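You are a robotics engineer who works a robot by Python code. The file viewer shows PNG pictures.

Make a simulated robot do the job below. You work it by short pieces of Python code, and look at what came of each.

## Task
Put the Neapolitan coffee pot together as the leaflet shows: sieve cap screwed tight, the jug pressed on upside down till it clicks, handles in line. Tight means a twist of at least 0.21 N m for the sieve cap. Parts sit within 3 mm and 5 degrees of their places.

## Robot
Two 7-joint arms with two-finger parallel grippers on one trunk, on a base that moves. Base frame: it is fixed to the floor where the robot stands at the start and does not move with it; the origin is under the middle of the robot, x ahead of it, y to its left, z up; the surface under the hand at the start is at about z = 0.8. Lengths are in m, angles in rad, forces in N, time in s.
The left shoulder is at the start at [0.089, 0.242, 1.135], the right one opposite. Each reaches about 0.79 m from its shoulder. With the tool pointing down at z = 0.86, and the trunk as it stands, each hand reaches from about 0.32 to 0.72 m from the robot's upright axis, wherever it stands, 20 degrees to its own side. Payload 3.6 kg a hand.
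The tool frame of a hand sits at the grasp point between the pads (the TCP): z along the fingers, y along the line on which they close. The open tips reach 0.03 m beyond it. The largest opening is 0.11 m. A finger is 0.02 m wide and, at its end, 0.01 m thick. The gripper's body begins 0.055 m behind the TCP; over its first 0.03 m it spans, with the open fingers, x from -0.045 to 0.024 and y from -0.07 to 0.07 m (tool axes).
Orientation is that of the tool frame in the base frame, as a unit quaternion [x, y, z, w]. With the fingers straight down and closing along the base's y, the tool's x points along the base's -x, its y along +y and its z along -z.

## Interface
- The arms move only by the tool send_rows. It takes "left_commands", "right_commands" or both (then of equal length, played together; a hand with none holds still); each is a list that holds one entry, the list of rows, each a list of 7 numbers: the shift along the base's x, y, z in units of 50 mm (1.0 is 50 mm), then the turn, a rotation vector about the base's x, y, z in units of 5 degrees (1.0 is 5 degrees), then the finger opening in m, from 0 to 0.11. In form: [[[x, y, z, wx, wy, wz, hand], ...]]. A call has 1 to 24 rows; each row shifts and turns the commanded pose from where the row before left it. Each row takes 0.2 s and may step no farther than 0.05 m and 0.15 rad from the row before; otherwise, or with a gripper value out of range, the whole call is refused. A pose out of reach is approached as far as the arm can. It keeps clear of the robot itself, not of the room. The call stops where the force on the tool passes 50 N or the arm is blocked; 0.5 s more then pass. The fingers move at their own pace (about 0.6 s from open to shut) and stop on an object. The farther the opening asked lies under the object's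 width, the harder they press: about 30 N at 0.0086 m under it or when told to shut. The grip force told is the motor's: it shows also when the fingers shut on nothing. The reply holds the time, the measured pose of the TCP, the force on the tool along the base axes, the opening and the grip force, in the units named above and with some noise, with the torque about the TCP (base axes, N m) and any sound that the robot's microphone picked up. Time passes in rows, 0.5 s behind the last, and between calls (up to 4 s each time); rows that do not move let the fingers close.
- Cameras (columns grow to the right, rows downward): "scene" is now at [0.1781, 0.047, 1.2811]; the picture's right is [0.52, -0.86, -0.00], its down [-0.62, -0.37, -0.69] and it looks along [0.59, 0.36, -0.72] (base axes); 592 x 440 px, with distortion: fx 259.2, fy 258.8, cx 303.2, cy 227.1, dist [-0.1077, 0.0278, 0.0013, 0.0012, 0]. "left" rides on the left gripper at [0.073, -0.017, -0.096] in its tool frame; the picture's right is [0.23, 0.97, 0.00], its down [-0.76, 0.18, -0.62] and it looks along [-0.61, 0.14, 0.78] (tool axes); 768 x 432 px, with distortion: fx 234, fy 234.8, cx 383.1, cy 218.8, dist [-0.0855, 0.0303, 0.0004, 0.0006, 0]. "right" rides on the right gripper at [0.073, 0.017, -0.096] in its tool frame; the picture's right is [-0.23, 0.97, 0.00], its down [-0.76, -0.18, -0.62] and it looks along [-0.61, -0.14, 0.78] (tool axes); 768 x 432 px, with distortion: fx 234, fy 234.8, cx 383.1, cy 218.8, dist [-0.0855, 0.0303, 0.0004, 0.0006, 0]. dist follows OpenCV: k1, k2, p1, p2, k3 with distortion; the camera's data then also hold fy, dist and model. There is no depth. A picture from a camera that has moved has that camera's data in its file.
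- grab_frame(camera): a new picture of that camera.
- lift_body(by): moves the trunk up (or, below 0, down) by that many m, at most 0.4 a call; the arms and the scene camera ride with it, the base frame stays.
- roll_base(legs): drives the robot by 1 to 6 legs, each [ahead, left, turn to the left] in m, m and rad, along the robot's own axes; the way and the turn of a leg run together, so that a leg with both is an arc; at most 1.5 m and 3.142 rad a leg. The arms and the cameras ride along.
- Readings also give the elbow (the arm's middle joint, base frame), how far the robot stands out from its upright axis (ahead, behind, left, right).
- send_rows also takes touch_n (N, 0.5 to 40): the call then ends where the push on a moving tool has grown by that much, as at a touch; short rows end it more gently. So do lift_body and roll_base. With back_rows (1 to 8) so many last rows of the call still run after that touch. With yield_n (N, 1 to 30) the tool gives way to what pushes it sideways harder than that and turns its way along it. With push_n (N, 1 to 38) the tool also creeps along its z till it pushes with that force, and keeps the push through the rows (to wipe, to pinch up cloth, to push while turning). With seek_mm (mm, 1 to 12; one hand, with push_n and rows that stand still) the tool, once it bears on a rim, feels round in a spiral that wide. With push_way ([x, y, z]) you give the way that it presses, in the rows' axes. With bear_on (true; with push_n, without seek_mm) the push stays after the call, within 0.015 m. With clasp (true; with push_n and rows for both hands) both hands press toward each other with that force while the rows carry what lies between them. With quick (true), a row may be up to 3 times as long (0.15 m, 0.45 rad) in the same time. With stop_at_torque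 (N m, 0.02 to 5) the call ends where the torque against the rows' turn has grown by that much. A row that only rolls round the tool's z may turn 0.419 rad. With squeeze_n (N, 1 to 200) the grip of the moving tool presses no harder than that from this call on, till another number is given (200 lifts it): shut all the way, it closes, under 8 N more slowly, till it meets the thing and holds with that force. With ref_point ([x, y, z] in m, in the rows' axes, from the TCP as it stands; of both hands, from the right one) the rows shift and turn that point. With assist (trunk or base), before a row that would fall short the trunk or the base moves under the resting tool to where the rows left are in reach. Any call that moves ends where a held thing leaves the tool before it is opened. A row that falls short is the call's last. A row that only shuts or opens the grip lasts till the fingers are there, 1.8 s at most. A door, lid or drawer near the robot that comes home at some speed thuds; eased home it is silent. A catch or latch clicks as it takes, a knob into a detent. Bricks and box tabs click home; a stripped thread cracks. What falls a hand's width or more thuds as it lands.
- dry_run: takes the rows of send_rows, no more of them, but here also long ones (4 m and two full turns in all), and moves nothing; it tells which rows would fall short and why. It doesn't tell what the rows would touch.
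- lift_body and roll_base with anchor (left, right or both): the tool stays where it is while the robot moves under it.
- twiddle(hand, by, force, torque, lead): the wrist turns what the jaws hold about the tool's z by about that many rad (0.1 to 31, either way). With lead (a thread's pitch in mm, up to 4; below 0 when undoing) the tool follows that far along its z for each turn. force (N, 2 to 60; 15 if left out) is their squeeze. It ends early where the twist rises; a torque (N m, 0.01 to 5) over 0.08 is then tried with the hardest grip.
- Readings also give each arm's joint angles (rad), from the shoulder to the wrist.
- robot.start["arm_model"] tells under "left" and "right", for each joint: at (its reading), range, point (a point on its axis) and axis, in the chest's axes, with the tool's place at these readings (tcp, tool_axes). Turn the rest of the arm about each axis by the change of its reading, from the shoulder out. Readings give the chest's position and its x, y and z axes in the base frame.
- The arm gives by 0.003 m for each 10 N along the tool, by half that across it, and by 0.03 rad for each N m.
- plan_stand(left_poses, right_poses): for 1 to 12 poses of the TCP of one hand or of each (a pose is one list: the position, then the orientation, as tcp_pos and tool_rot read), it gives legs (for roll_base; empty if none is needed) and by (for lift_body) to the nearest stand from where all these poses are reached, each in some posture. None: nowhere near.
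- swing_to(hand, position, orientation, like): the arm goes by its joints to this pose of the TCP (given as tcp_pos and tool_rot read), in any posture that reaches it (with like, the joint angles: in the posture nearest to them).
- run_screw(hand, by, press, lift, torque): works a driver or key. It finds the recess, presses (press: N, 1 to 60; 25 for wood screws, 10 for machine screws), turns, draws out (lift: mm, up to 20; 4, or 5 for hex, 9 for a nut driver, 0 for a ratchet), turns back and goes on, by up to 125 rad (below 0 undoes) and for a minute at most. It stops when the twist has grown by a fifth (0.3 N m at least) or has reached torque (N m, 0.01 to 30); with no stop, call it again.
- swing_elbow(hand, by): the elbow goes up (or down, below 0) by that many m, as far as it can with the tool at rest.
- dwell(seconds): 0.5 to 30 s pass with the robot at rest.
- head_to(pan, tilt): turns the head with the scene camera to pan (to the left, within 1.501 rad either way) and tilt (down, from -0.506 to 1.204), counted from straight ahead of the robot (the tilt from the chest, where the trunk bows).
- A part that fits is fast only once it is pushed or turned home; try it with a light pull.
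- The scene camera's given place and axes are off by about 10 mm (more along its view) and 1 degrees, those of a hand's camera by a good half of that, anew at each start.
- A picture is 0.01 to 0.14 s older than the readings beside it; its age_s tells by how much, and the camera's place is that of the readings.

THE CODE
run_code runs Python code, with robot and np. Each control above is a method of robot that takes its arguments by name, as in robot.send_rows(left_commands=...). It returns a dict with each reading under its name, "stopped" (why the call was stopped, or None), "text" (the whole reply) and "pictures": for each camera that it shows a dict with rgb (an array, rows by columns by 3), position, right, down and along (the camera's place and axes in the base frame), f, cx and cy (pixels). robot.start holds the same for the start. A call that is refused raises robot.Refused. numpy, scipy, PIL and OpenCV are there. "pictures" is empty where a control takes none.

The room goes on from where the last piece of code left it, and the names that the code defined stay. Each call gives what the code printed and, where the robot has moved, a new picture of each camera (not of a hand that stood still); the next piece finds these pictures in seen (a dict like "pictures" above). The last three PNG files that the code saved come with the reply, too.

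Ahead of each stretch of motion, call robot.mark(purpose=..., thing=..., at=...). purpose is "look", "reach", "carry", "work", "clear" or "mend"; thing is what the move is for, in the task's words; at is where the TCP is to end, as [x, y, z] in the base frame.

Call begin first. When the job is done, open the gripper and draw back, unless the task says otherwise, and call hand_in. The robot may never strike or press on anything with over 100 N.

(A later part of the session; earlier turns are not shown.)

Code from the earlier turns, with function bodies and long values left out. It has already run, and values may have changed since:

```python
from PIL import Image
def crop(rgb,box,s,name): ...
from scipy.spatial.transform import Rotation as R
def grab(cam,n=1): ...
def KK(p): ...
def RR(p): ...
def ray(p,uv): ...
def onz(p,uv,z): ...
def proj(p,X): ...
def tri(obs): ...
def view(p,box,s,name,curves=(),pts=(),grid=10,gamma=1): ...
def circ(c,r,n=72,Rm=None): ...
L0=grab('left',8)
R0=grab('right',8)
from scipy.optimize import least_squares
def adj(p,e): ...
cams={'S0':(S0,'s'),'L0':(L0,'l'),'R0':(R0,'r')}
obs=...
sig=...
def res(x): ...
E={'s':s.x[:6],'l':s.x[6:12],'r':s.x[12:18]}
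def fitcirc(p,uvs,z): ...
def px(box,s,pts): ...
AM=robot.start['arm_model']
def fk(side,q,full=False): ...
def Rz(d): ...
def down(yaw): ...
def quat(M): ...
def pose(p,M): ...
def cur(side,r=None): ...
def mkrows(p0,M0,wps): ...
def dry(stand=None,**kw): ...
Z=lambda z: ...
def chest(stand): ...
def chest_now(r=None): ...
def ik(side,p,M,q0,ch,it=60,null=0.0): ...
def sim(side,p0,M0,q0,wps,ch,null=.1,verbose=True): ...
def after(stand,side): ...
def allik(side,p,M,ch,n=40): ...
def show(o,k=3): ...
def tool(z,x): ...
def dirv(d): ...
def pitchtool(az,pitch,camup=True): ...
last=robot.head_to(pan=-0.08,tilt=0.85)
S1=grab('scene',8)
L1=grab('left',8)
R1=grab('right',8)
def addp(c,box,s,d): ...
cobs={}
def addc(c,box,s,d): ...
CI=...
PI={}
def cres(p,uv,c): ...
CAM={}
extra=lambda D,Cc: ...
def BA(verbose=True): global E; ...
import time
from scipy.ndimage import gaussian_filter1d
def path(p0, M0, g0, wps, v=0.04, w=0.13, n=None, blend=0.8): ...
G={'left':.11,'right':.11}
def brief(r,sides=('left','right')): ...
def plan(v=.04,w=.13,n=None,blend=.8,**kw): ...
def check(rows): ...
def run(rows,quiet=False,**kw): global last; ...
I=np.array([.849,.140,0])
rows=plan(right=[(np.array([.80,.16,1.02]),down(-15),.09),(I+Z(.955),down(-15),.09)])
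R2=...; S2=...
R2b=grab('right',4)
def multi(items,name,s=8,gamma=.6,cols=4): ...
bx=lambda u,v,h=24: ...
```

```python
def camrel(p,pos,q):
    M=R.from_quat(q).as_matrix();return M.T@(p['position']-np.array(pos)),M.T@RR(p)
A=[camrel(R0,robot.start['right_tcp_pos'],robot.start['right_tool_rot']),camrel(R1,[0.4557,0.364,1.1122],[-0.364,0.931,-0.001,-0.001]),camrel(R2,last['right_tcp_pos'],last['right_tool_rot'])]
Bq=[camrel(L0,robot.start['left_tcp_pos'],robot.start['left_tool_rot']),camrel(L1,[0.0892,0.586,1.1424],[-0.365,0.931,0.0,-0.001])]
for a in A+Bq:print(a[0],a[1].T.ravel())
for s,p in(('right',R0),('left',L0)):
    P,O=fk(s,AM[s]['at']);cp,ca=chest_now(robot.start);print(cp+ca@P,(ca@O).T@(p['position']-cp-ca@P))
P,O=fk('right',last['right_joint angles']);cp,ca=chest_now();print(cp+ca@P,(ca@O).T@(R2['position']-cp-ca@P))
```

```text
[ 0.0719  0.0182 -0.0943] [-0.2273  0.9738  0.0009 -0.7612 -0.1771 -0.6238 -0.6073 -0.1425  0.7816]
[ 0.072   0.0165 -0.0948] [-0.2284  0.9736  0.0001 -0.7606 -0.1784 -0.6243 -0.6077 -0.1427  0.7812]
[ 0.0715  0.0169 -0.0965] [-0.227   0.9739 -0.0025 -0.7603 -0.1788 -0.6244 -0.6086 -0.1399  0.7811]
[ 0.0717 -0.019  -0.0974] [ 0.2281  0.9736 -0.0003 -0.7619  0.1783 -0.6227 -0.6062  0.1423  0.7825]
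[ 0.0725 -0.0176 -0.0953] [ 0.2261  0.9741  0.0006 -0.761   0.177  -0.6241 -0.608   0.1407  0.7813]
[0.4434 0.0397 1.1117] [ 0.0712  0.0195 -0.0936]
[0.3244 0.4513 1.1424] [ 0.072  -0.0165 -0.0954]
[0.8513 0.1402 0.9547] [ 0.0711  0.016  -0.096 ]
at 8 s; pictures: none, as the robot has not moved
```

```python
def orth(M):
    u,s,vt=np.linalg.svd(M);return u@vt
OFF={'right':np.array([.0725,.0172,-.0957]),'left':np.array([.0725,-.0172,-.0957])}
CR={'right':orth(np.array([[-.2274,.9738,0],[-.761,-.1779,-.6239],[-.6076,-.1416,.7815]]).T),'left':orth(np.array([[.2274,.9738,0],[-.761,.1779,-.6239],[-.6076,.1416,.7815]]).T)}
CHS=[np.array([0.2086,0.0815,1.1395]),np.array([0.2096,0.0819,1.1385])]
def fuse(side,r,p,cp=None,show=False):
    p1,M1=cur(side,r);M2=RR(p)@CR[side].T
    P,O=fk(side,r[side+'_joint angles']);c0,ca=chest_now(r);ca=orth(ca)
    if cp is None:
        cp=np.mean(CHS,0)
        if np.linalg.norm(cp-c0)>.004: cp=c0;print('chest moved',c0)
    p3=cp+ca@P;M3=orth(ca@O);M=orth(M1+M2+M3);p2=p['position']-M@OFF[side]
    if show:print('tcp',p1,p2,p3,'z',M1[:,2],M2[:,2],M3[:,2])
    return (p1+p2+p3)/3,M
def hv(side,r,p,**k):
    t,M=fuse(side,r,p,**k);q=dict(p);q['position']=t+M@OFF[side];q['right'],q['down'],q['along']=(M@CR[side]).T;q['tcp']=t;q['M']=M;q['open']=r[side+'_opening'];q['read']=np.array(r[side+'_tcp_pos']);return q
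r1={'left_tcp_pos':[0.0892,0.586,1.1424],'left_tool_rot':[-0.365,0.931,0,-0.001],'left_joint angles':[0.564,2.386,-0.288,2.009,2.861,-1.721,0.632],'right_tcp_pos':[0.4557,0.364,1.1122],'right_tool_rot':[-0.364,0.931,-0.001,-0.001],'right_joint angles':[2.306,0.075,-1.698,1.482,-1.627,1.876,-2.375],'chest position':[0.2084,0.0812,1.1395],'chest axes':[[0.721,0.6651,-0.1942],[-0.6781,0.735,-0.0002],[0.1426,0.1318,0.981]],'left_opening':.11,'right_opening':.11}
cp0=np.array(robot.start['chest position'])
cams['R0']=(hv('right',robot.start,R0,cp=cp0,show=True),'r');cams['L0']=(hv('left',robot.start,L0,cp=cp0,show=True),'l')
cams['R1']=(hv('right',r1,R1,show=True),'r');cams['L1']=(hv('left',r1,L1,show=True),'l');cams['R2']=(hv('right',last,R2,show=True),'r');cams['S2']=(S2,'s')
# tool-fixed observations: (view, view giving the tool pose, kind, sign/index, pixel)
tobs=[('R0','R0','tip',(1,-1),(291.5,189.8)),('R0','R0','tip',(-1,-1),(304.8,214)),('R0','R0','tip',(1,1),(477.4,147.3)),('R0','R0','tip',(-1,1),(478.4,178)),
('R2','R2','tip',(1,-1),(307,186)),('R2','R2','tip',(-1,-1),(319.4,211)),('R2','R2','tip',(1,1),(458.3,151.5)),('R2','R2','tip',(-1,1),(460.6,181.5)),
('L0','L0','tip',(1,-1),(278.6,147)),('L0','L0','tip',(-1,-1),(279.5,177.5)),('L0','L0','tip',(1,1),(475,188.7)),('L0','L0','tip',(-1,1),(461.7,213)),
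('R0','R0','scr',0,(196,326.2)),('R0','R0','scr',1,(262.8,318.3)),('R0','R0','scr',2,(475.2,289.7)),('R0','R0','scr',3,(577.8,272.7)),
('L0','L0','scr',0,(148.7,292.1)),('L0','L0','scr',1,(267.2,309)),('L0','L0','scr',2,(509.2,335.7)),('L0','L0','scr',3,(585.7,342.7)),
('S1','R1','scr',3,(190.8,111.3)),('S1','R1','scr',2,(213,110.1)),('S1','R1','scr',1,(267.8,107.8)),('S1','R1','scr',0,(290.2,107.1)),
('S2','R2','scr',3,(462.7,143.7)),('S2','R2','scr',2,(472,148.5)),('S2','R2','scr',1,(496,161.5)),('S2','R2','scr',0,(506.5,167.5)),
('S1','R1','tip',(1,1),(208,181.2)),('S1','R1','tip',(1,-1),(299.8,177.2))]
obs['g3']['R2']=(134.7,96)
addc('R2',(305,140),9,{'neck2':[(178,810),(200,720),(260,650),(350,608),(450,597),(560,615),(660,668),(730,740),(760,820),(735,910),(665,980),(570,1022),(470,1031),(360,1012),(260,955),(200,885)],
 'flange2':[(155,620),(178,520),(235,450),(330,395),(460,372),(580,388),(690,440),(775,520),(825,630),(815,725)],
 'insb2':[(400,150),(460,125),(530,118),(610,132),(690,175),(745,235)],
 'collar2':[(215,590),(290,520),(370,488),(460,478),(560,495),(660,545),(745,620)]})
addc('S2',(430,140),10,{'neck2':[(467,520),(480,490),(520,481),(580,497),(700,590),(690,625),(645,640),(580,630),(520,600),(482,560)],'insb2':[(277,790),(295,850),(345,895),(410,920)]})
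for n in('neck','flange','insb'):CI[n+'2']=CI[n]+np.array([.05,-.04,0,0])
CI['collar2']=CI['flange2']+np.array([0,0,.015,-.003])
TP=np.array([.022,.028,.051,-.064,.009,0.])
def BA(verbose=True,only=None):
    global E,TP
    pn=[n for n in obs if len(obs[n])>1];cn=list(cobs);vn=list(cams)
    for n in pn:
        if n not in PI: PI[n]=tri([(adj(cams[c][0],E[cams[c][1]]),np.array(uv)) for c,uv in obs[n].items()])[0]
    def un(x):
        Ee={'s':x[:6],'l':x[6:12],'r':x[12:18]};T=x[18:24];k=24
        V=dict(zip(vn,x[k:k+6*len(vn)].reshape(-1,6)));k+=6*len(vn)
        D=dict(zip(pn,x[k:k+3*len(pn)].reshape(-1,3)));k+=3*len(pn)
        return Ee,V,D,dict(zip(cn,x[k:].reshape(-1,4))),T
    memo={}
    def mm(key,f):
        if key not in memo:memo[key]=f()
        return memo[key]
    def res(x,rep=False):
        Ee,V,D,Cc,T=un(x);o=[];kb={k:(k,(Ee[t]+V[k]).tobytes()) for k,(p,t) in cams.items()}
        Cm={k:mm(kb[k],lambda:adj(p,Ee[t]+V[k])) for k,(p,t) in cams.items()}
        for n in pn:
            for c,uv in obs[n].items():
                e=mm((kb[c],n,D[n].tobytes()),lambda:proj(Cm[c],D[n])[0]-uv);o.append(e/.6)
                if rep and np.abs(e).max()>1.2:print('  res',n,c,e)
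        for n in cn:
            for c,uv in cobs[n].items():
                e=mm((kb[c],n,Cc[n].tobytes()),lambda:cres(Cm[c],uv,Cc[n]));o.append(e/.6)
                if rep and np.sqrt((e**2).mean())>.7:print('  res',n,c,np.round(e,1))
        for c,h,kind,i,uv in tobs:
            H=cams[h][0]
            l=np.array([i[0]*T[4],i[1]*(H['open']/2+T[5]),.03]) if kind=='tip' else np.array([T[0],[-T[2],-T[1],T[1],T[2]][i],T[3]])
            ee=Ee[cams[c][1]];k0=(c,ee.tobytes(),0) if c==h else kb[c]
            cm=mm(k0,lambda:adj(H,ee))
            e=mm((k0,h,l.tobytes()),lambda:proj(cm,H['tcp']+H['M']@l)[0]-uv);o.append(e/.7)
            if rep and np.abs(e).max()>1.2:print('  res',c,kind,i,e)
        o.append([(T[4]-.009)/.001,T[5]/.0005])
        for t in Ee:o.append(Ee[t]/sig[t])
        for k in vn:o.append(V[k]/np.array([.0012 if k[0]=='S' else .0007]*3+[.0012]*3))
        o.append([(D['g1'][2]-D[n][2])/.0003 for n in('g2','g3','g4')]+[(Cc[n][2]-D['g1'][2])/.001 for n in('insb','insb2')])
        for a,b in coax:o.append((Cc[a][:2]-Cc[b][:2])/.0003)
        for a,b in same:o.append((Cc[a][2:]-Cc[b][2:])/.0003)
        o.append((D['knob'][:2]-Cc['plate'][:2])/.0005);o.append(list(extra(D,Cc)))
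        if rep: CAM.update(Cm)
        return np.concatenate(o)
    x0=np.r_[E['s'],E['l'],E['r'],TP,np.zeros(6*len(vn)),np.ravel([PI[n] for n in pn]),np.ravel([CI[n] for n in cn])]
    s=least_squares(res,x0,x_scale=.001,max_nfev=8)
    s=least_squares(res,s.x,loss='soft_l1',x_scale=.001,max_nfev=15)
    res(s.x,True);E,V,D,Cc,TP=un(s.x);PI.update(D);CI.update(Cc)
    sd=un(np.sqrt(np.diag(np.linalg.pinv(s.jac.T@s.jac))))
    if verbose:
        print('cost',s.cost,len(s.fun),TP)
        for t in E:print(t,E[t],sd[0][t])
        for n in pn:
            if only is None or n in only:print(n,D[n],sd[2][n])
        for n in cn:
            if only is None or n in only:print(n,Cc[n],sd[3][n])
        print({k:np.round(V[k],4) for k in vn[-2:]})
coax=[('neck','insb'),('neck','flange'),('neck2','insb2'),('neck2','flange2'),('neck2','collar2')]
same=[(n,n+'2') for n in('neck','flange','insb')]
t=time.time();BA();print(time.time()-t)
```

```text
tcp [0.4441 0.041  1.111 ] [0.4447 0.042  1.1096] [0.443  0.0401 1.1119] z [ 0.  0. -1.] [-0.0003 -0.001  -1.    ] [ 0.0011  0.0005 -1.    ]
tcp [0.3241 0.4536 1.1404] [0.3249 0.4518 1.1421] [0.3245 0.451  1.1422] z [ 0.  0. -1.] [-0.0016  0.0001 -1.    ] [ 0.     -0.0013 -1.    ]
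tcp [0.4557 0.364  1.1122] [0.4566 0.3639 1.1114] [0.4559 0.3646 1.1112] z [-0.0011 -0.0026 -1.    ] [-0.0006 -0.0026 -1.    ] [ 0.0011  0.0007 -1.    ]
tcp [0.0892 0.586  1.1424] [0.0895 0.5857 1.142 ] [0.089  0.586  1.1418] z [-0.0019 -0.0007 -1.    ] [-0.0014 -0.0007 -1.    ] [-0.0008 -0.0011 -1.    ]
tcp [0.8513 0.1391 0.9541] [0.8523 0.1387 0.9549] [0.8508 0.14   0.9552] z [-0.0015  0.0042 -1.    ] [ 0.0003  0.0059 -1.    ] [-0.0003  0.0049 -1.    ]
  res jug L1 [ 0.7 -0.3 -1.   0.2  1.5  0.9 -0.2 -0.2  0.2  0.6]
cost 59.63315570073879 517 [ 0.0234  0.0251  0.0457 -0.0638  0.0095  0.0006]
s [-0.0064 -0.0001 -0.0042 -0.0156 -0.002  -0.019 ] [0.0015 0.0014 0.0016 0.0028 0.0027 0.0019]
l [ 0.0025 -0.0007  0.0119 -0.0064  0.0005 -0.0003] [0.0002 0.0004 0.001  0.0025 0.0016 0.0014]
r [ 0.      0.0013  0.0055  0.0028 -0.0051  0.0124] [0.0002 0.0004 0.001  0.0025 0.0017 0.0013]
g1 [0.5135 0.3604 0.8057] [0.0011 0.0008 0.0014]
g2 [0.7657 0.4776 0.8057] [0.0022 0.0015 0.0014]
g3 [ 0.7081 -0.0552  0.8056] [0.0011 0.0011 0.0014]
leaf [0.5093 0.4263 0.8041] [0.0013 0.001  0.0017]
leafb [0.674  0.5263 0.8024] [0.0039 0.0049 0.0046]
spout [0.7124 0.4313 0.8743] [0.0022 0.0014 0.002 ]
knob [0.6926 0.2448 0.8361] [0.0017 0.0009 0.0021]
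mount [0.753  0.3312 0.8702] [0.0032 0.0011 0.0027]
tab [ 0.5727 -0.27    0.7883] [0.0039 0.0045 0.0061]
g4 [0.9611 0.063  0.8057] [0.0032 0.002  0.0014]
boiler [0.3485 0.3764 0.8746 0.0331] [0.0008 0.0007 0.0012 0.0001]
cap [0.6134 0.3849 0.8185 0.031 ] [0.0013 0.0008 0.0016 0.0002]
jug [0.7439 0.3676 0.8797 0.033 ] [0.0021 0.0009 0.0018 0.0004]
neck [0.8575 0.1384 0.901  0.0265] [0.0019 0.001  0.0014 0.0003]
insb [0.8575 0.1383 0.8057 0.0303] [0.0019 0.0011 0.0015 0.0006]
plate [0.6926 0.2447 0.8122 0.0255] [0.0017 0.0009 0.0019 0.0003]
flange [0.8574 0.1384 0.8746 0.0346] [0.002  0.0011 0.0016 0.0005]
neck2 [0.8932 0.0907 0.9008 0.0267] [0.0013 0.0008 0.0014 0.0002]
flange2 [0.8934 0.0906 0.8748 0.0344] [0.0013 0.0008 0.0016 0.0004]
insb2 [0.8933 0.0909 0.8057 0.0303] [0.0013 0.0008 0.0015 0.0006]
collar2 [0.8931 0.0906 0.8863 0.0294] [0.0013 0.0008 0.0021 0.0007]
{'R2': array([-0.0001,  0.0002, -0.0003, -0.    , -0.0005, -0.0001]), 'S2': array([-0.0002,  0.0001, -0.0001, -0.    , -0.0002,  0.0002])}
2.4129436016082764
at 8 s; pictures: none, as the robot has not moved
```

```python
I=np.array([.8932,.0907,0])
rows=plan(right=[(I+Z(.95),down(-15),.088),(I+Z(.909),down(-15),.088)],v=.022,blend=.6)
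if check(rows):
    robot.mark(purpose='reach',thing='insert (filter tube) of the coffee pot',at=[.893,.091,.909])
    run(rows)
def look(side,n=6,show=False):
    p=hv(side,last,grab(side,n),show=show);return p,adj(p,E[side[0]])
R3,R3a=look('right',show=True)
view(R3a,(290,110,490,260),6,'a.png',curves=[circ(CI[n][:3],CI[n][3]) for n in('neck2','flange2','insb2')],grid=10,gamma=.7)
```

```text
6 rows: every row is in reach
t 9.4 stopped: None
right [0.8917 0.09   0.9097] z [ 0.006 -0.003 -1.   ] yaw -14.9 F [0.1, -0.3, -0.8] T [-0.01, 0.04, 0.02] open 0.0892 0.1 q [1.955, 0.929, -2.037, 1.161, -1.813, 1.588, -2.429]
   right joints allow a turn about the tool's z of : [5.585, -0.524]
tcp [0.8917 0.09   0.9097] [0.8918 0.09   0.9092] [0.8911 0.0912 0.9099] z [ 0.0057 -0.0028 -1.    ] [ 0.0031 -0.0034 -1.    ] [ 0.0047 -0.0026 -1.    ]
at 9 s; pictures: scene, right, a.png
```

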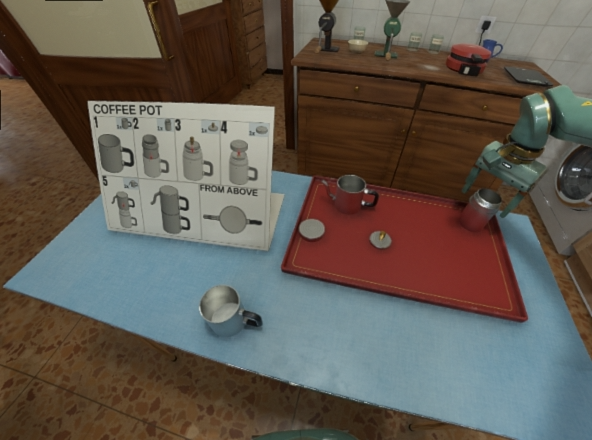

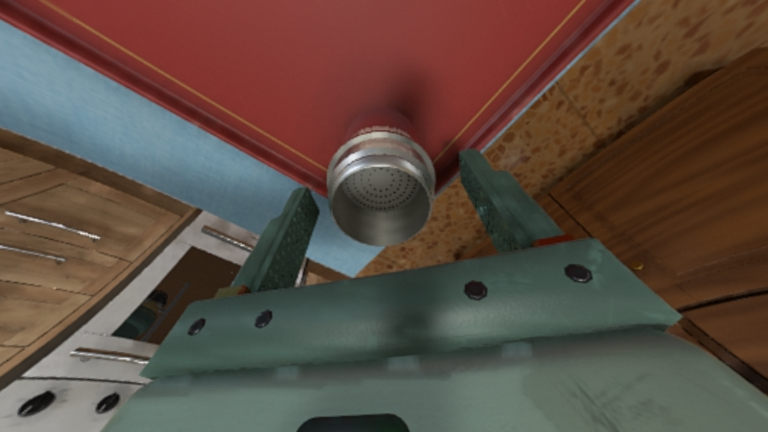

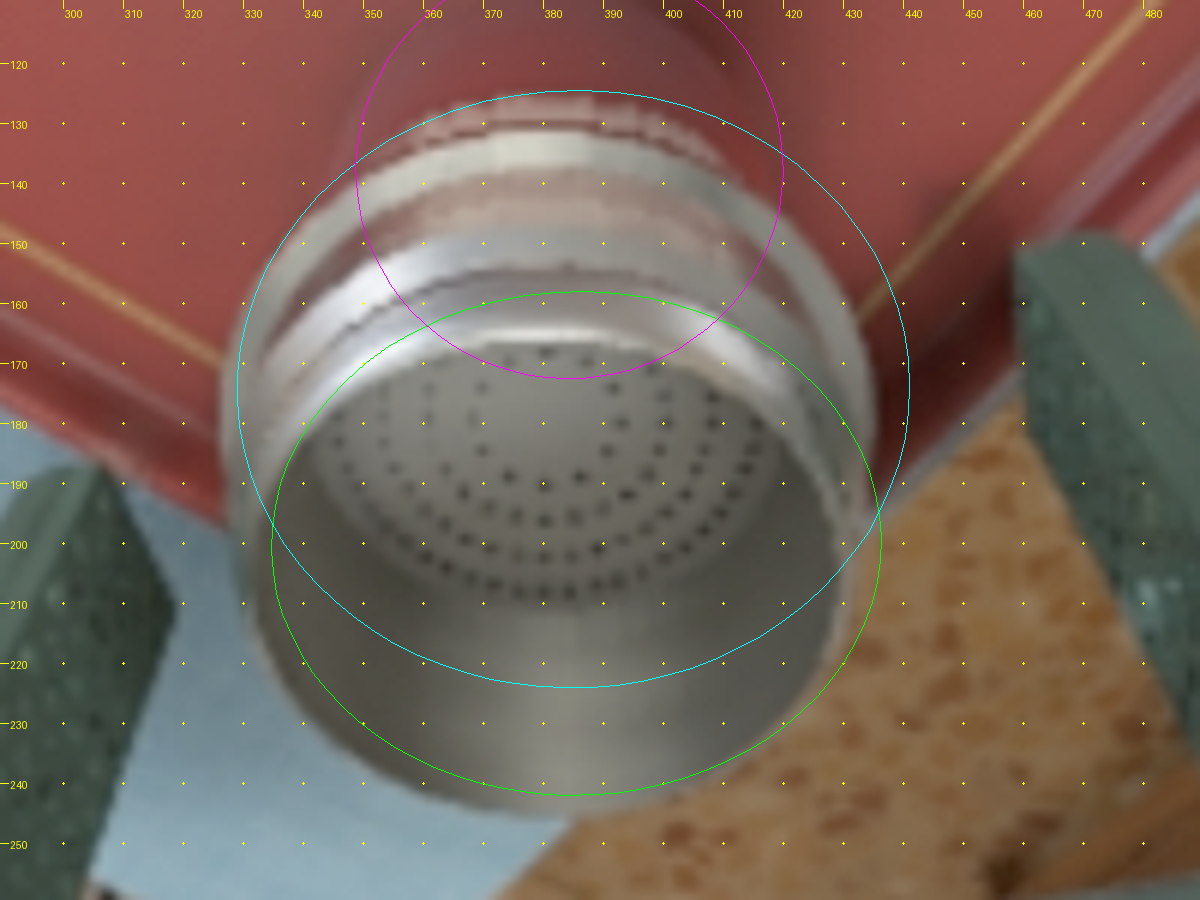

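```python
p=grab('right',6);print(p['position'],p['along'],p['age_s'],np.abs(p['rgbf']-R3['rgbf'])[120:250,320:440].mean())
R3,R3a=look('right',show=True)
def tray(z=None):
    return np.array([PI[a]+(PI[b]-PI[a])*s for a,b in(('g1','g2'),('g2','g4'),('g4','g3'),('g3','g1')) for s in np.linspace(0,1,40)])
def vis(p,X):
    c=(X-p['position'])@RR(p);return X[(c[:,2]>.02)&(np.hypot(c[:,0],c[:,1])<2*c[:,2])]
view(R3a,(200,60,560,260),4,'a.png',curves=[circ(CI[n][:3],CI[n][3]) for n in('neck2','flange2','insb2')]+[vis(R3a,tray()[50:120])],grid=20,gamma=.7)
view(CAM['R2'],(200,60,560,260),4,'b.png',curves=[circ(CI[n][:3],CI[n][3]) for n in('neck2','flange2','insb2')]+[vis(R3a,tray()[50:120])],grid=20,gamma=.7)
```

```text
[0.8257 0.1256 1.0045] [ 0.5528 -0.2965 -0.7788] 0.122 1.4961396011396013
tcp [0.8917 0.09   0.9097] [0.8918 0.09   0.9092] [0.8911 0.0912 0.9099] z [ 0.0057 -0.0028 -1.    ] [ 0.0031 -0.0034 -1.    ] [ 0.0047 -0.0026 -1.    ]
at 9 s; pictures: a.png, b.png
```

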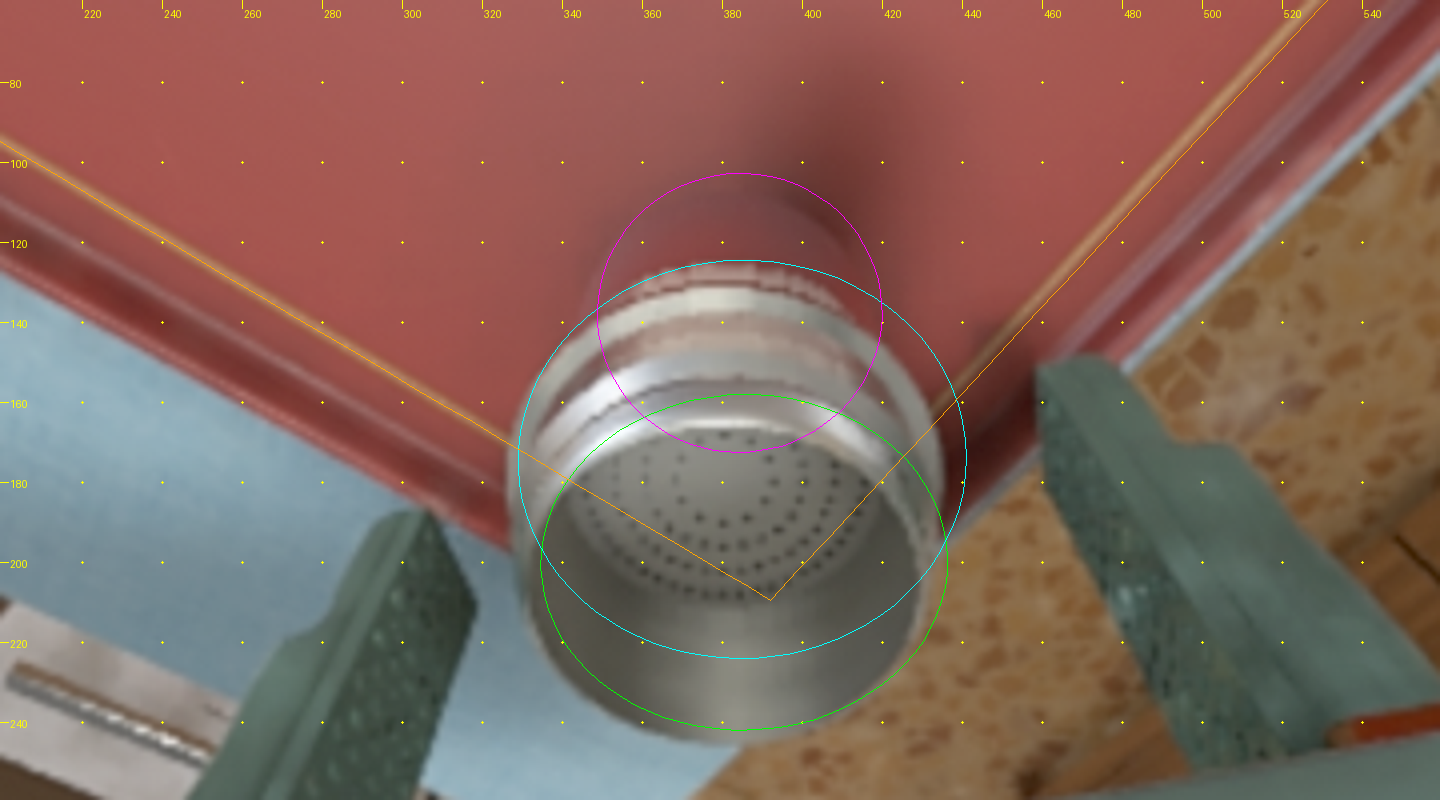

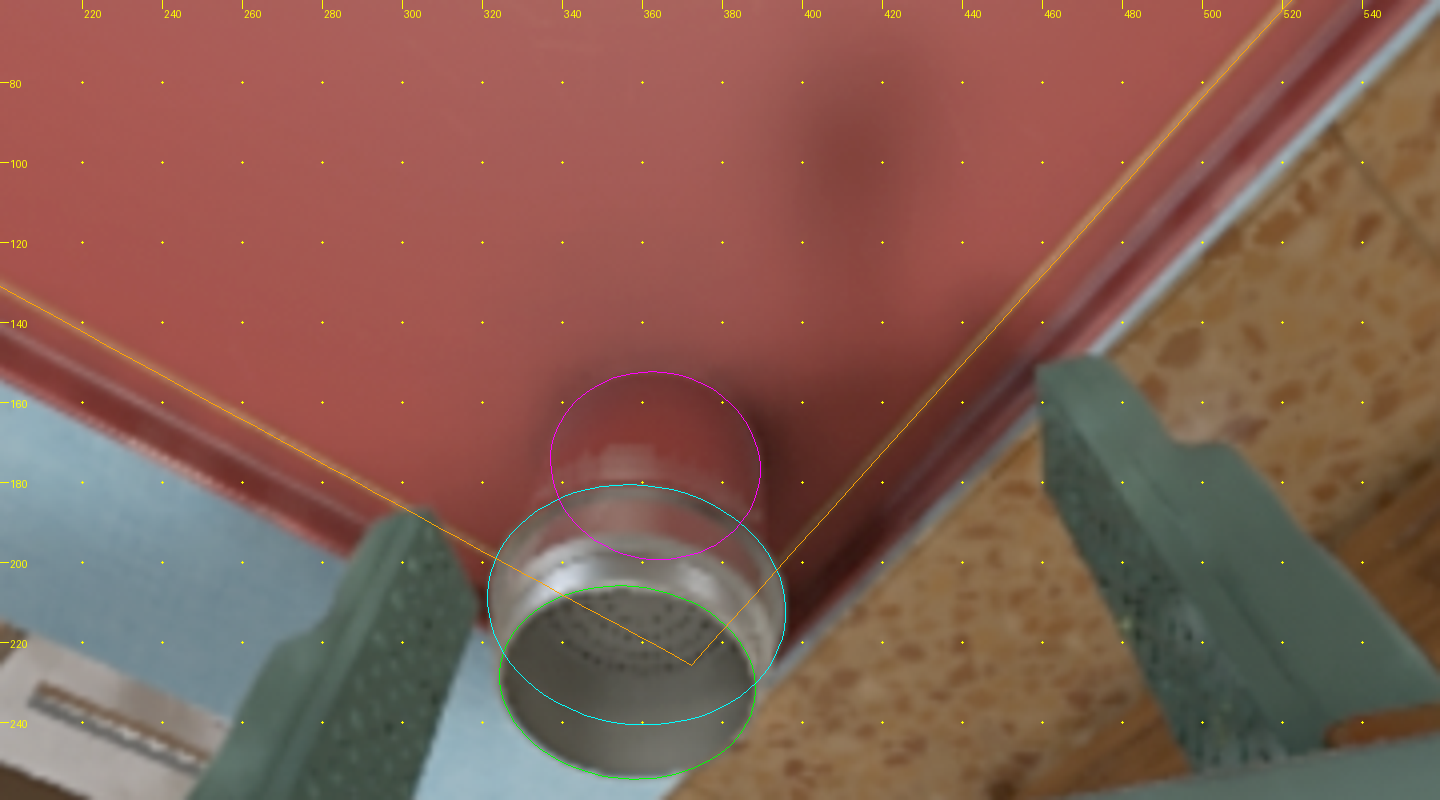

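```python
cams['R3']=(R3,'r')
addc('R3',(290,110),6,{'neck3':[(252,580),(268,490),(320,412),(410,358),(540,334),(660,352),(760,410),(825,490),(848,590),(820,690),(740,770),(640,808),(540,817),(430,795),(330,738),(270,660)],
 'flange3':[(220,420),(240,320),(300,225),(400,157),(540,129),(660,148),(770,212),(845,305),(877,420),(868,500)],
 'collar3':[(290,340),(360,275),(440,238),(540,222),(650,240),(740,288)]})
for n in('neck','flange','collar'):CI[n+'3']=CI[n+'2'].copy()
coax+=[('neck3','flange3'),('neck3','collar3')];same+=[(n+'2',n+'3') for n in('neck','flange','collar')]
BA(only=['neck2','neck3','flange3','collar3','boiler','g1'])
print(R3['tcp'],R3['M'].T@(CI['neck3'][:3]-R3['tcp']))
# floor of the coffee chamber
d=ray(CAM['R3'],px((290,110),6,[(545,420)]))[0];o=CAM['R3']['position'];s=(CI['neck3'][:2]-o[:2])@d[:2]/(d[:2]@d[:2]);print(o+s*d)
```

```text
res jug L1 [ 0.7 -0.3 -1.   0.2  1.5  0.8 -0.2 -0.2  0.2  0.6]
cost 68.08436517608509 565 [ 0.0233  0.0251  0.0458 -0.0638  0.0095  0.0006]
s [-0.0064 -0.0002 -0.0042 -0.016  -0.002  -0.019 ] [0.0015 0.0014 0.0016 0.0028 0.0027 0.0019]
l [ 0.0025 -0.0006  0.012  -0.006   0.0005 -0.0002] [0.0002 0.0004 0.001  0.0025 0.0016 0.0014]
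r [ 0.0001  0.0013  0.0055  0.0033 -0.0055  0.0122] [0.0002 0.0004 0.001  0.0025 0.0017 0.0013]
g1 [0.5134 0.3603 0.8056] [0.0011 0.0008 0.0014]
boiler [0.3484 0.3763 0.8746 0.0331] [0.0008 0.0007 0.0012 0.0001]
neck2 [0.8932 0.0907 0.9006 0.0267] [0.0013 0.0008 0.0013 0.0002]
neck3 [0.895  0.0868 0.9007 0.0266] [0.0011 0.0008 0.0013 0.0003]
flange3 [0.895  0.0866 0.8746 0.0342] [0.0011 0.0009 0.0015 0.0003]
collar3 [0.8948 0.0866 0.8861 0.0297] [0.0011 0.0009 0.0018 0.0006]
{'S2': array([-0.0002,  0.0001, -0.0001, -0.    , -0.0003,  0.0002]), 'R3': array([-0.    ,  0.0001, -0.0001,  0.    , -0.0002, -0.0002])}
[0.8915 0.0904 0.9096] [-0.0043 -0.0025  0.009 ]
[0.8948 0.0864 0.8667]
at 9 s; pictures: none, as the robot has not moved
```

```python
def row(d=(0,0,0),w=(0,0,0),g=0.):return [float(x) for x in np.r_[np.array(d)/.05,np.degrees(w)/5,g]]
robot.mark(purpose='reach',thing='insert (filter tube) of the coffee pot',at=[.895,.087,.9085])
run({'right':[row((.0035,-.0037,-.0012),(0.002,.003,0),.078),row(g=.045),row(g=.045)]},squeeze_n=30)
R4,R4a=look('right',show=True)
view(R4a,(290,110,490,260),6,'a.png',curves=[circ(CI[n][:3],CI[n][3]) for n in('neck3','flange3')],grid=10,gamma=.7)
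```

```text
t 10.7 stopped: None
right [0.895  0.0873 0.9069] z [ 0.006 -0.003 -1.   ] yaw -14.8 F [-0.5, 0.3, -0.4] T [0.01, -0.01, -0.02] open 0.0602 29.5 q [1.948, 0.929, -2.037, 1.145, -1.81, 1.587, -2.443]
   left_mean force : [0.02, 0.16, -0.04]
   right_mean force : [-0.27, 0.06, 0.25]
   right joints allow a turn about the tool's z of : [5.585, -0.524]
tcp [0.895  0.0873 0.9069] [0.8964 0.0871 0.907 ] [0.8941 0.0877 0.9076] z [ 0.0057 -0.0028 -1.    ] [ 0.0033 -0.0041 -1.    ] [ 0.0031 -0.0047 -1.    ]
at 11 s; pictures: scene, right, a.png
```

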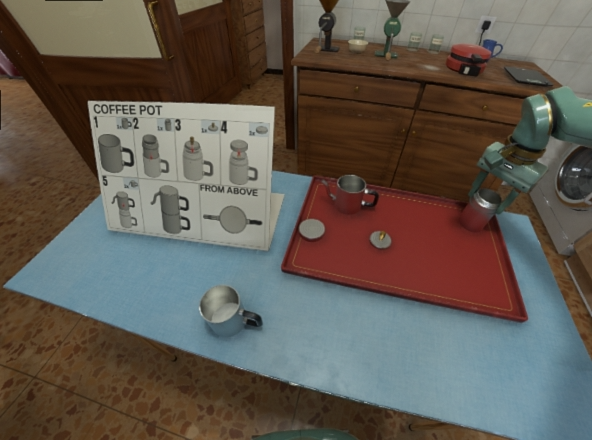

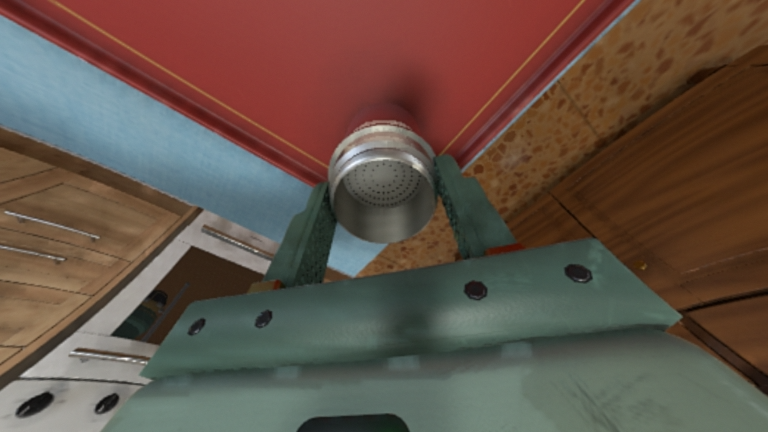

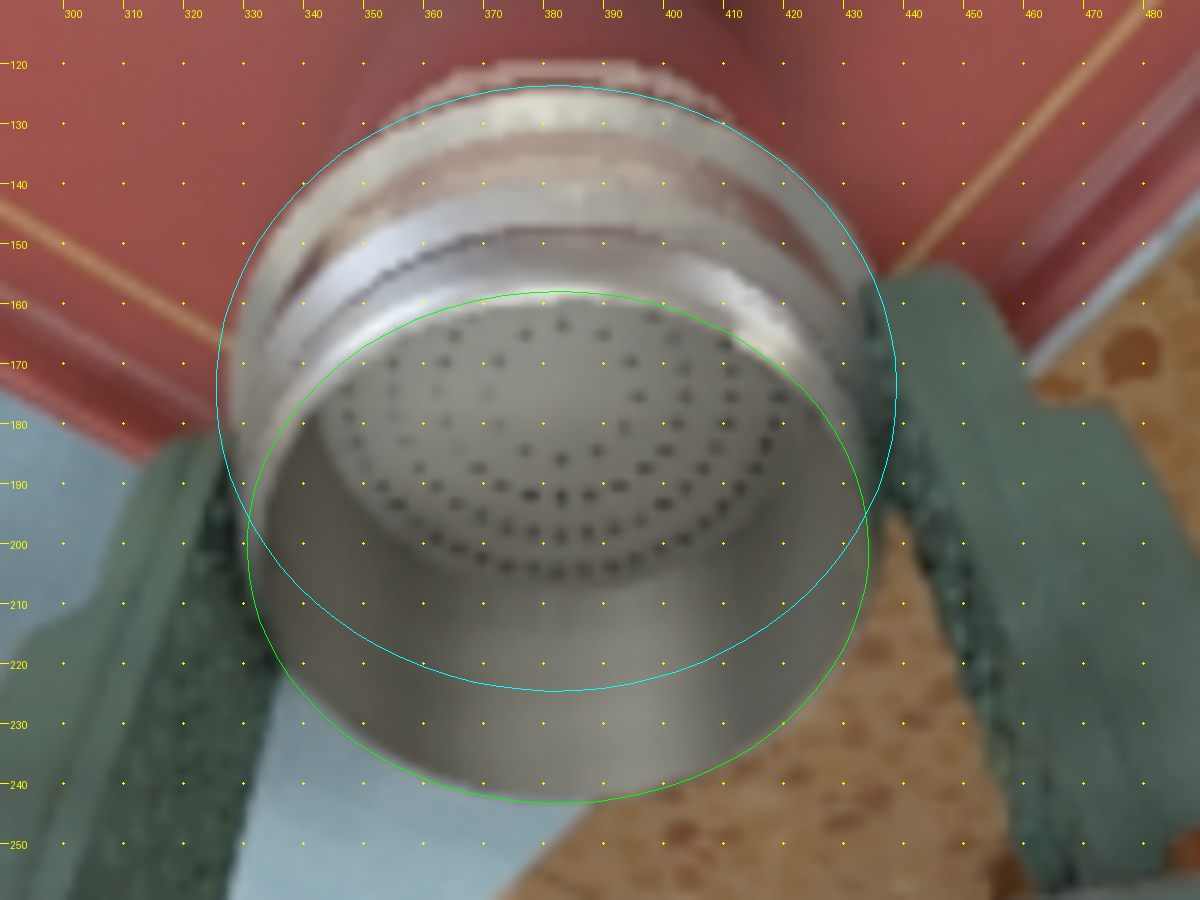

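```python
B=np.array([.3484,.3763,0]);I=np.array([.895,.087,0])
rows=plan(right=[(I+Z(.96),down(-15),.045),(np.array([.80,.137,1.01]),down(-15),.045),(B+np.array([.03,-.016,1.008]),down(-15),.045),(B+Z(.99),down(-15),.045)],blend=.7)
if check(rows):
    robot.mark(purpose='carry',thing='insert (filter tube) into the boiler',at=[.348,.376,.908])
    run(rows)
R5,R5a=look('right',show=True);S5=adj(grab('scene',6),E['s']);L5,L5a=look('left')
def intool(H,X):return H['M'].T@(np.array(X)-H['tcp'])
def held(H,l,r,Ml=None):return circ(H['tcp']+H['M']@l,r,Rm=H['M']@(np.eye(3) if Ml is None else Ml))
ln=intool(R4,CI['neck3'][:3]);lf=intool(R4,CI['flange3'][:3]);lb=intool(R4,np.r_[CI['neck3'][:2],.8056]);print(ln,lf,lb)
cv=[circ(CI['boiler'][:3],CI['boiler'][3]),held(R5,lb,.0303),held(R5,lf,.0342),held(R5,ln,.0266)]
view(R5a,(290,60,490,260),5,'a.png',curves=cv,grid=10,gamma=.7)
view(S5,(150,220,290,350),8,'b.png',curves=cv,gamma=.8)
view(L5a,(20,20,220,180),6,'c.png',curves=cv,gamma=.8)
```

```text
19 rows: every row is in reach
t 14.9 stopped: None
right [0.3458 0.3753 0.9899] z [-0.004 -0.001 -1.   ] yaw -14.9 F [-0.8, 0.0, -0.6] T [0.01, 0.0, 0.03] open 0.0602 29.7 q [2.046, -0.159, -1.674, 1.583, -1.812, 1.707, -0.949]
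   right joints allow a turn about the tool's z of : [4.363, -2.094]
tcp [0.3458 0.3753 0.9899] [0.3477 0.374  0.9906] [0.3456 0.3761 0.9921] z [-0.0042 -0.0015 -1.    ] [-0.0055  0.     -1.    ] [-0.0034 -0.0002 -1.    ]
[ 0.     -0.0006  0.0065] [ 0.0001 -0.0006  0.0325] [ 0.0005 -0.0003  0.1016]
at 15 s; pictures: scene, right, a.png, b.png, c.png
```

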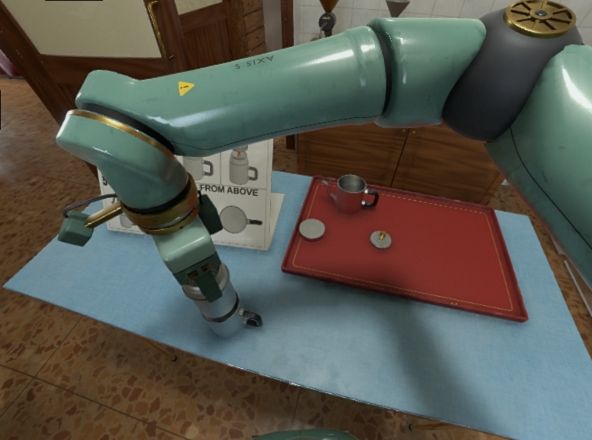

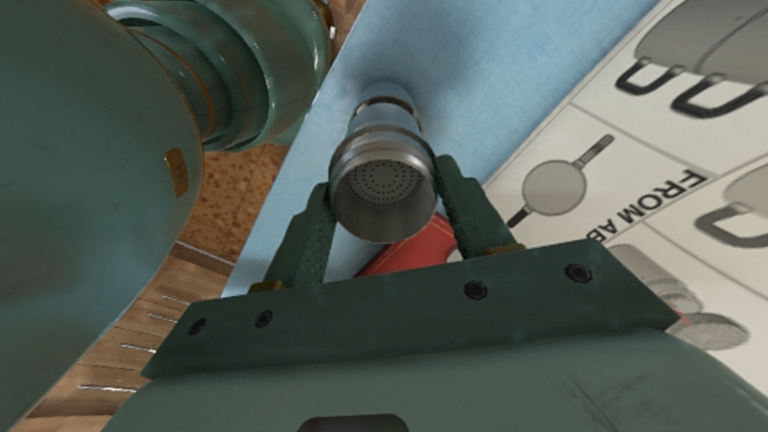

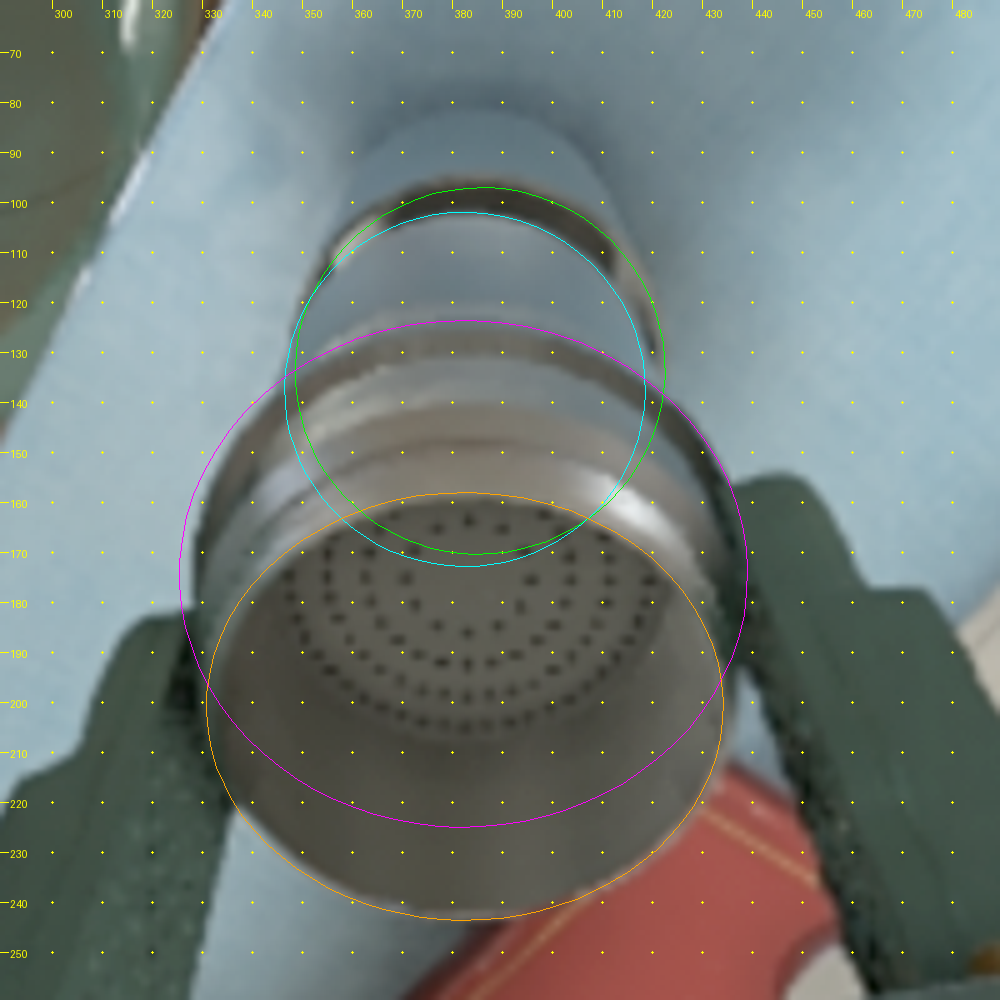

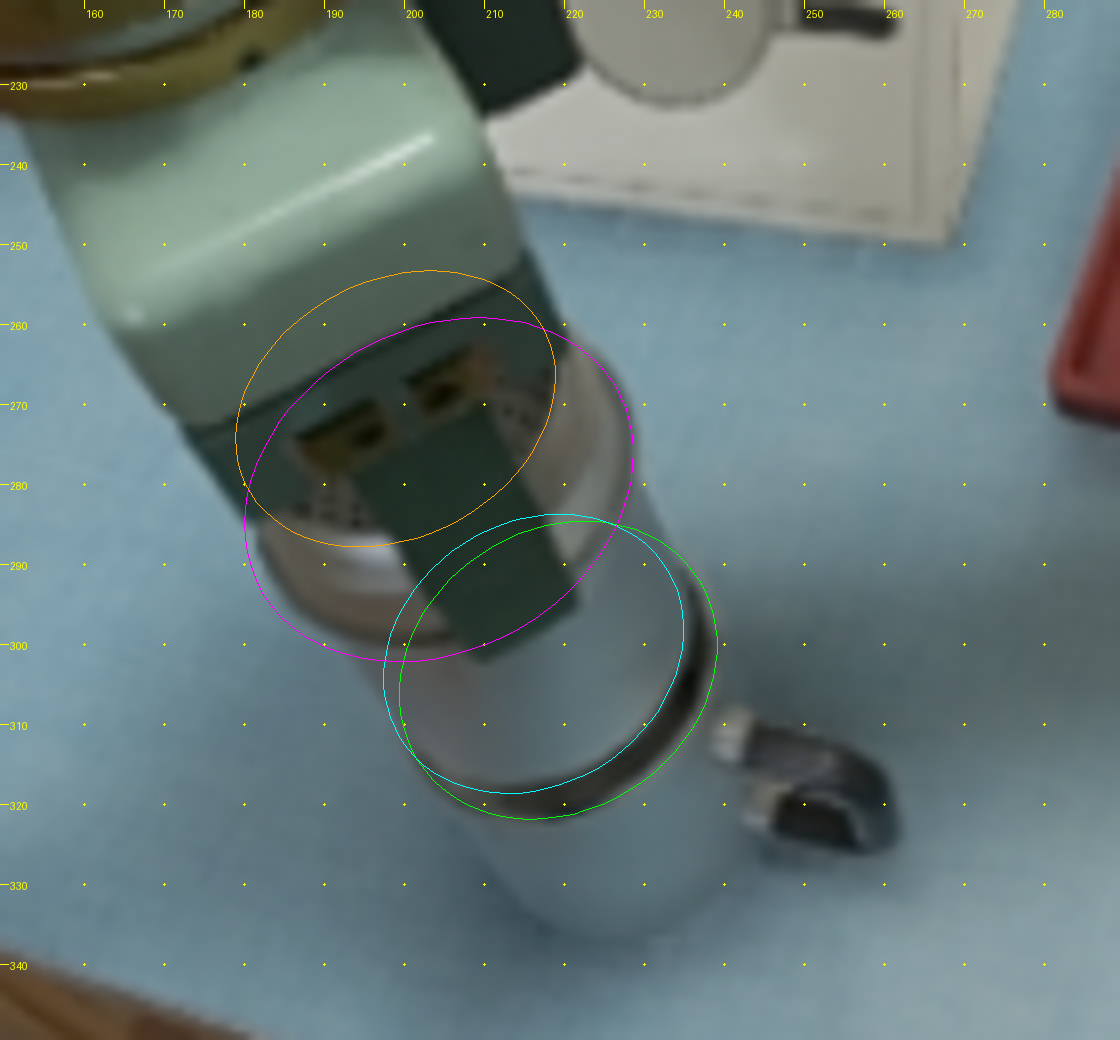

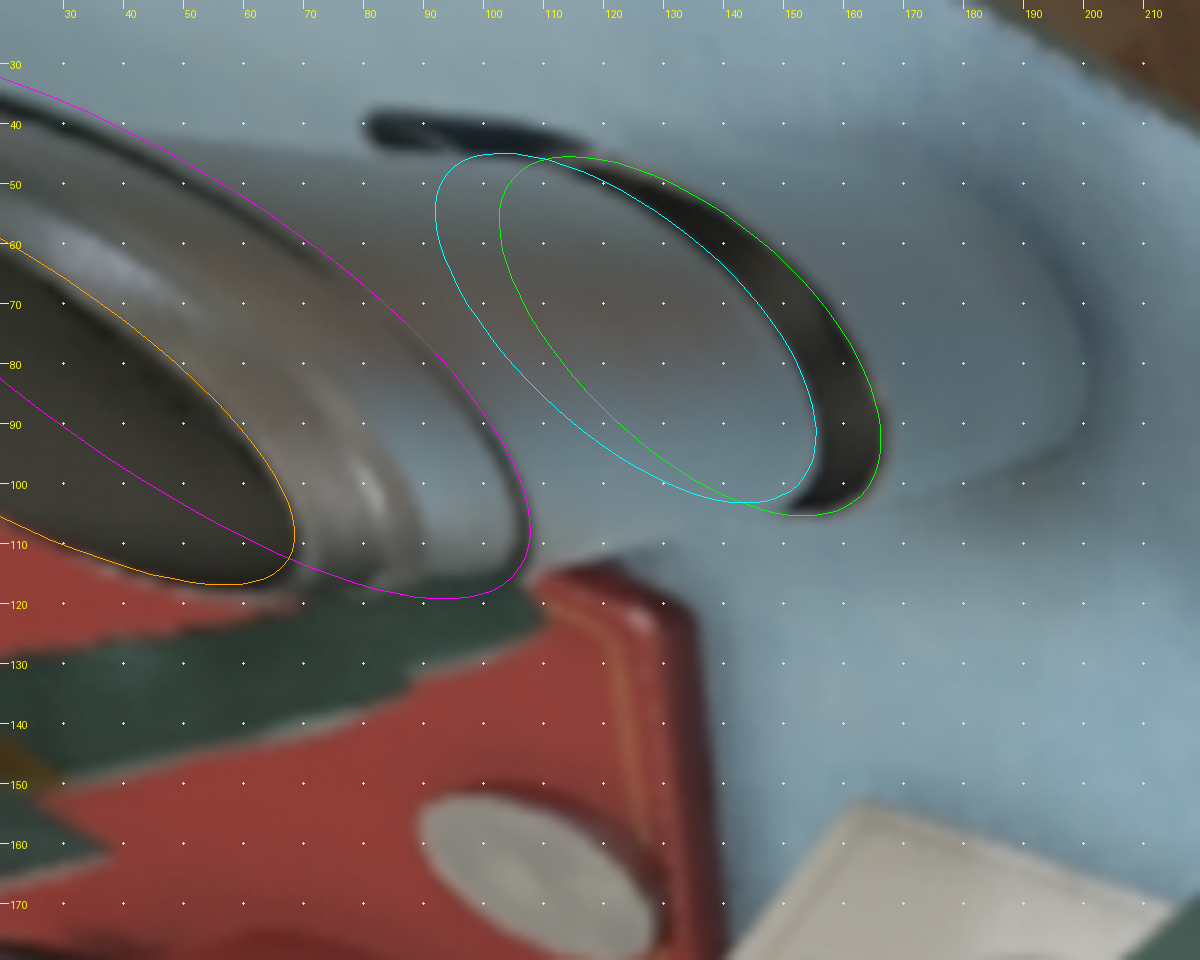

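```python
from scipy.ndimage import map_coordinates,gaussian_filter
def snap(p,c,r,a0,a1,pol,n=14,w=3.,ch=None,Rm=None,minG=3):
    # pol=+1: brighter outside; -1: darker outside; 0: any
    img=p['rgbf'].mean(2) if ch is None else p['rgbf']@np.array(ch,float)
    a=np.radians(np.linspace(a0,a1,n));Rm=np.eye(3) if Rm is None else Rm
    f=lambda a,r:np.array(c[:3])+np.c_[r*np.cos(a),r*np.sin(a),0*a]@Rm.T
    u=proj(p,f(a,r));t=proj(p,f(a+.01,r))-u;o=proj(p,f(a,r*1.02))-u
    nn=np.c_[t[:,1],-t[:,0]];nn/=np.linalg.norm(nn,axis=1)[:,None];nn*=np.sign((nn*o).sum(1))[:,None]
    s=np.arange(-w,w+.01,.1);out=[]
    for q,m in zip(u,nn):
        tt=np.array([-m[1],m[0]])
        v=np.mean([map_coordinates(img,[(q[1]+k*tt[1]+s*m[1]),(q[0]+k*tt[0]+s*m[0])],order=1,mode='nearest') for k in(-1,0,1)],0)
        g=gaussian_filter1d(v,5,order=1,mode='nearest')*10;g=np.abs(g) if pol==0 else g*pol
        i=np.argmax(g)
        if g[i]>minG and 2<i<len(s)-3:out.append(q+s[i]*m)
    return np.array(out)
def az(p,c):return np.degrees(np.arctan2(p['position'][1]-c[1],p['position'][0]-c[0]))
cb=R5['tcp']+R5['M']@lb;bo_=CI['boiler'][:3];data=[]
for p in(R5a,S5,L5a):
    a=az(p,bo_);A_=snap(p,cb,.0303,a-65,a+65,-1);B_=snap(p,bo_,.0325,a-65,a+65,1);data.append((p,A_,B_))
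def rs(x):
    o=[]
    for k,(p,A_,B_) in enumerate(data):
        sh=x[7+2*k:9+2*k]
        o+=[cres(p,A_+sh,x[:4])/.3,cres(p,B_+sh,np.r_[x[4:6],bo_[2],x[6]])/.3,sh/1.5]
    o+=[[(x[2]-cb[2])/.002,(x[3]-.0303)/.0007,(x[6]-.0323)/.0005]]
    return np.concatenate(o)
s=least_squares(rs,np.r_[cb,.0303,bo_[:2],.0323,np.zeros(6)],loss='soft_l1',x_scale=[.001]*7+[1]*6)
print(cb,s.x,s.cost,'shift needed',s.x[4:6]-s.x[:2])
view(R5a,(335,75,435,150),11,'a.png',pts=np.r_[data[0][1],data[0][2]],gamma=.8)
view(S5,(185,280,270,340),12,'b.png',pts=np.r_[data[1][1],data[1][2]],gamma=.8)
```

```text
[0.3454 0.3749 0.8893] [ 0.3462  0.3763  0.8902  0.0307  0.3466  0.3775  0.0323  1.2978 -0.5845 -0.7381  0.0866  0.2599 -0.008 ] 71.16180458237653 shift needed [0.0004 0.0012]
at 15 s; pictures: a.png, b.png
```

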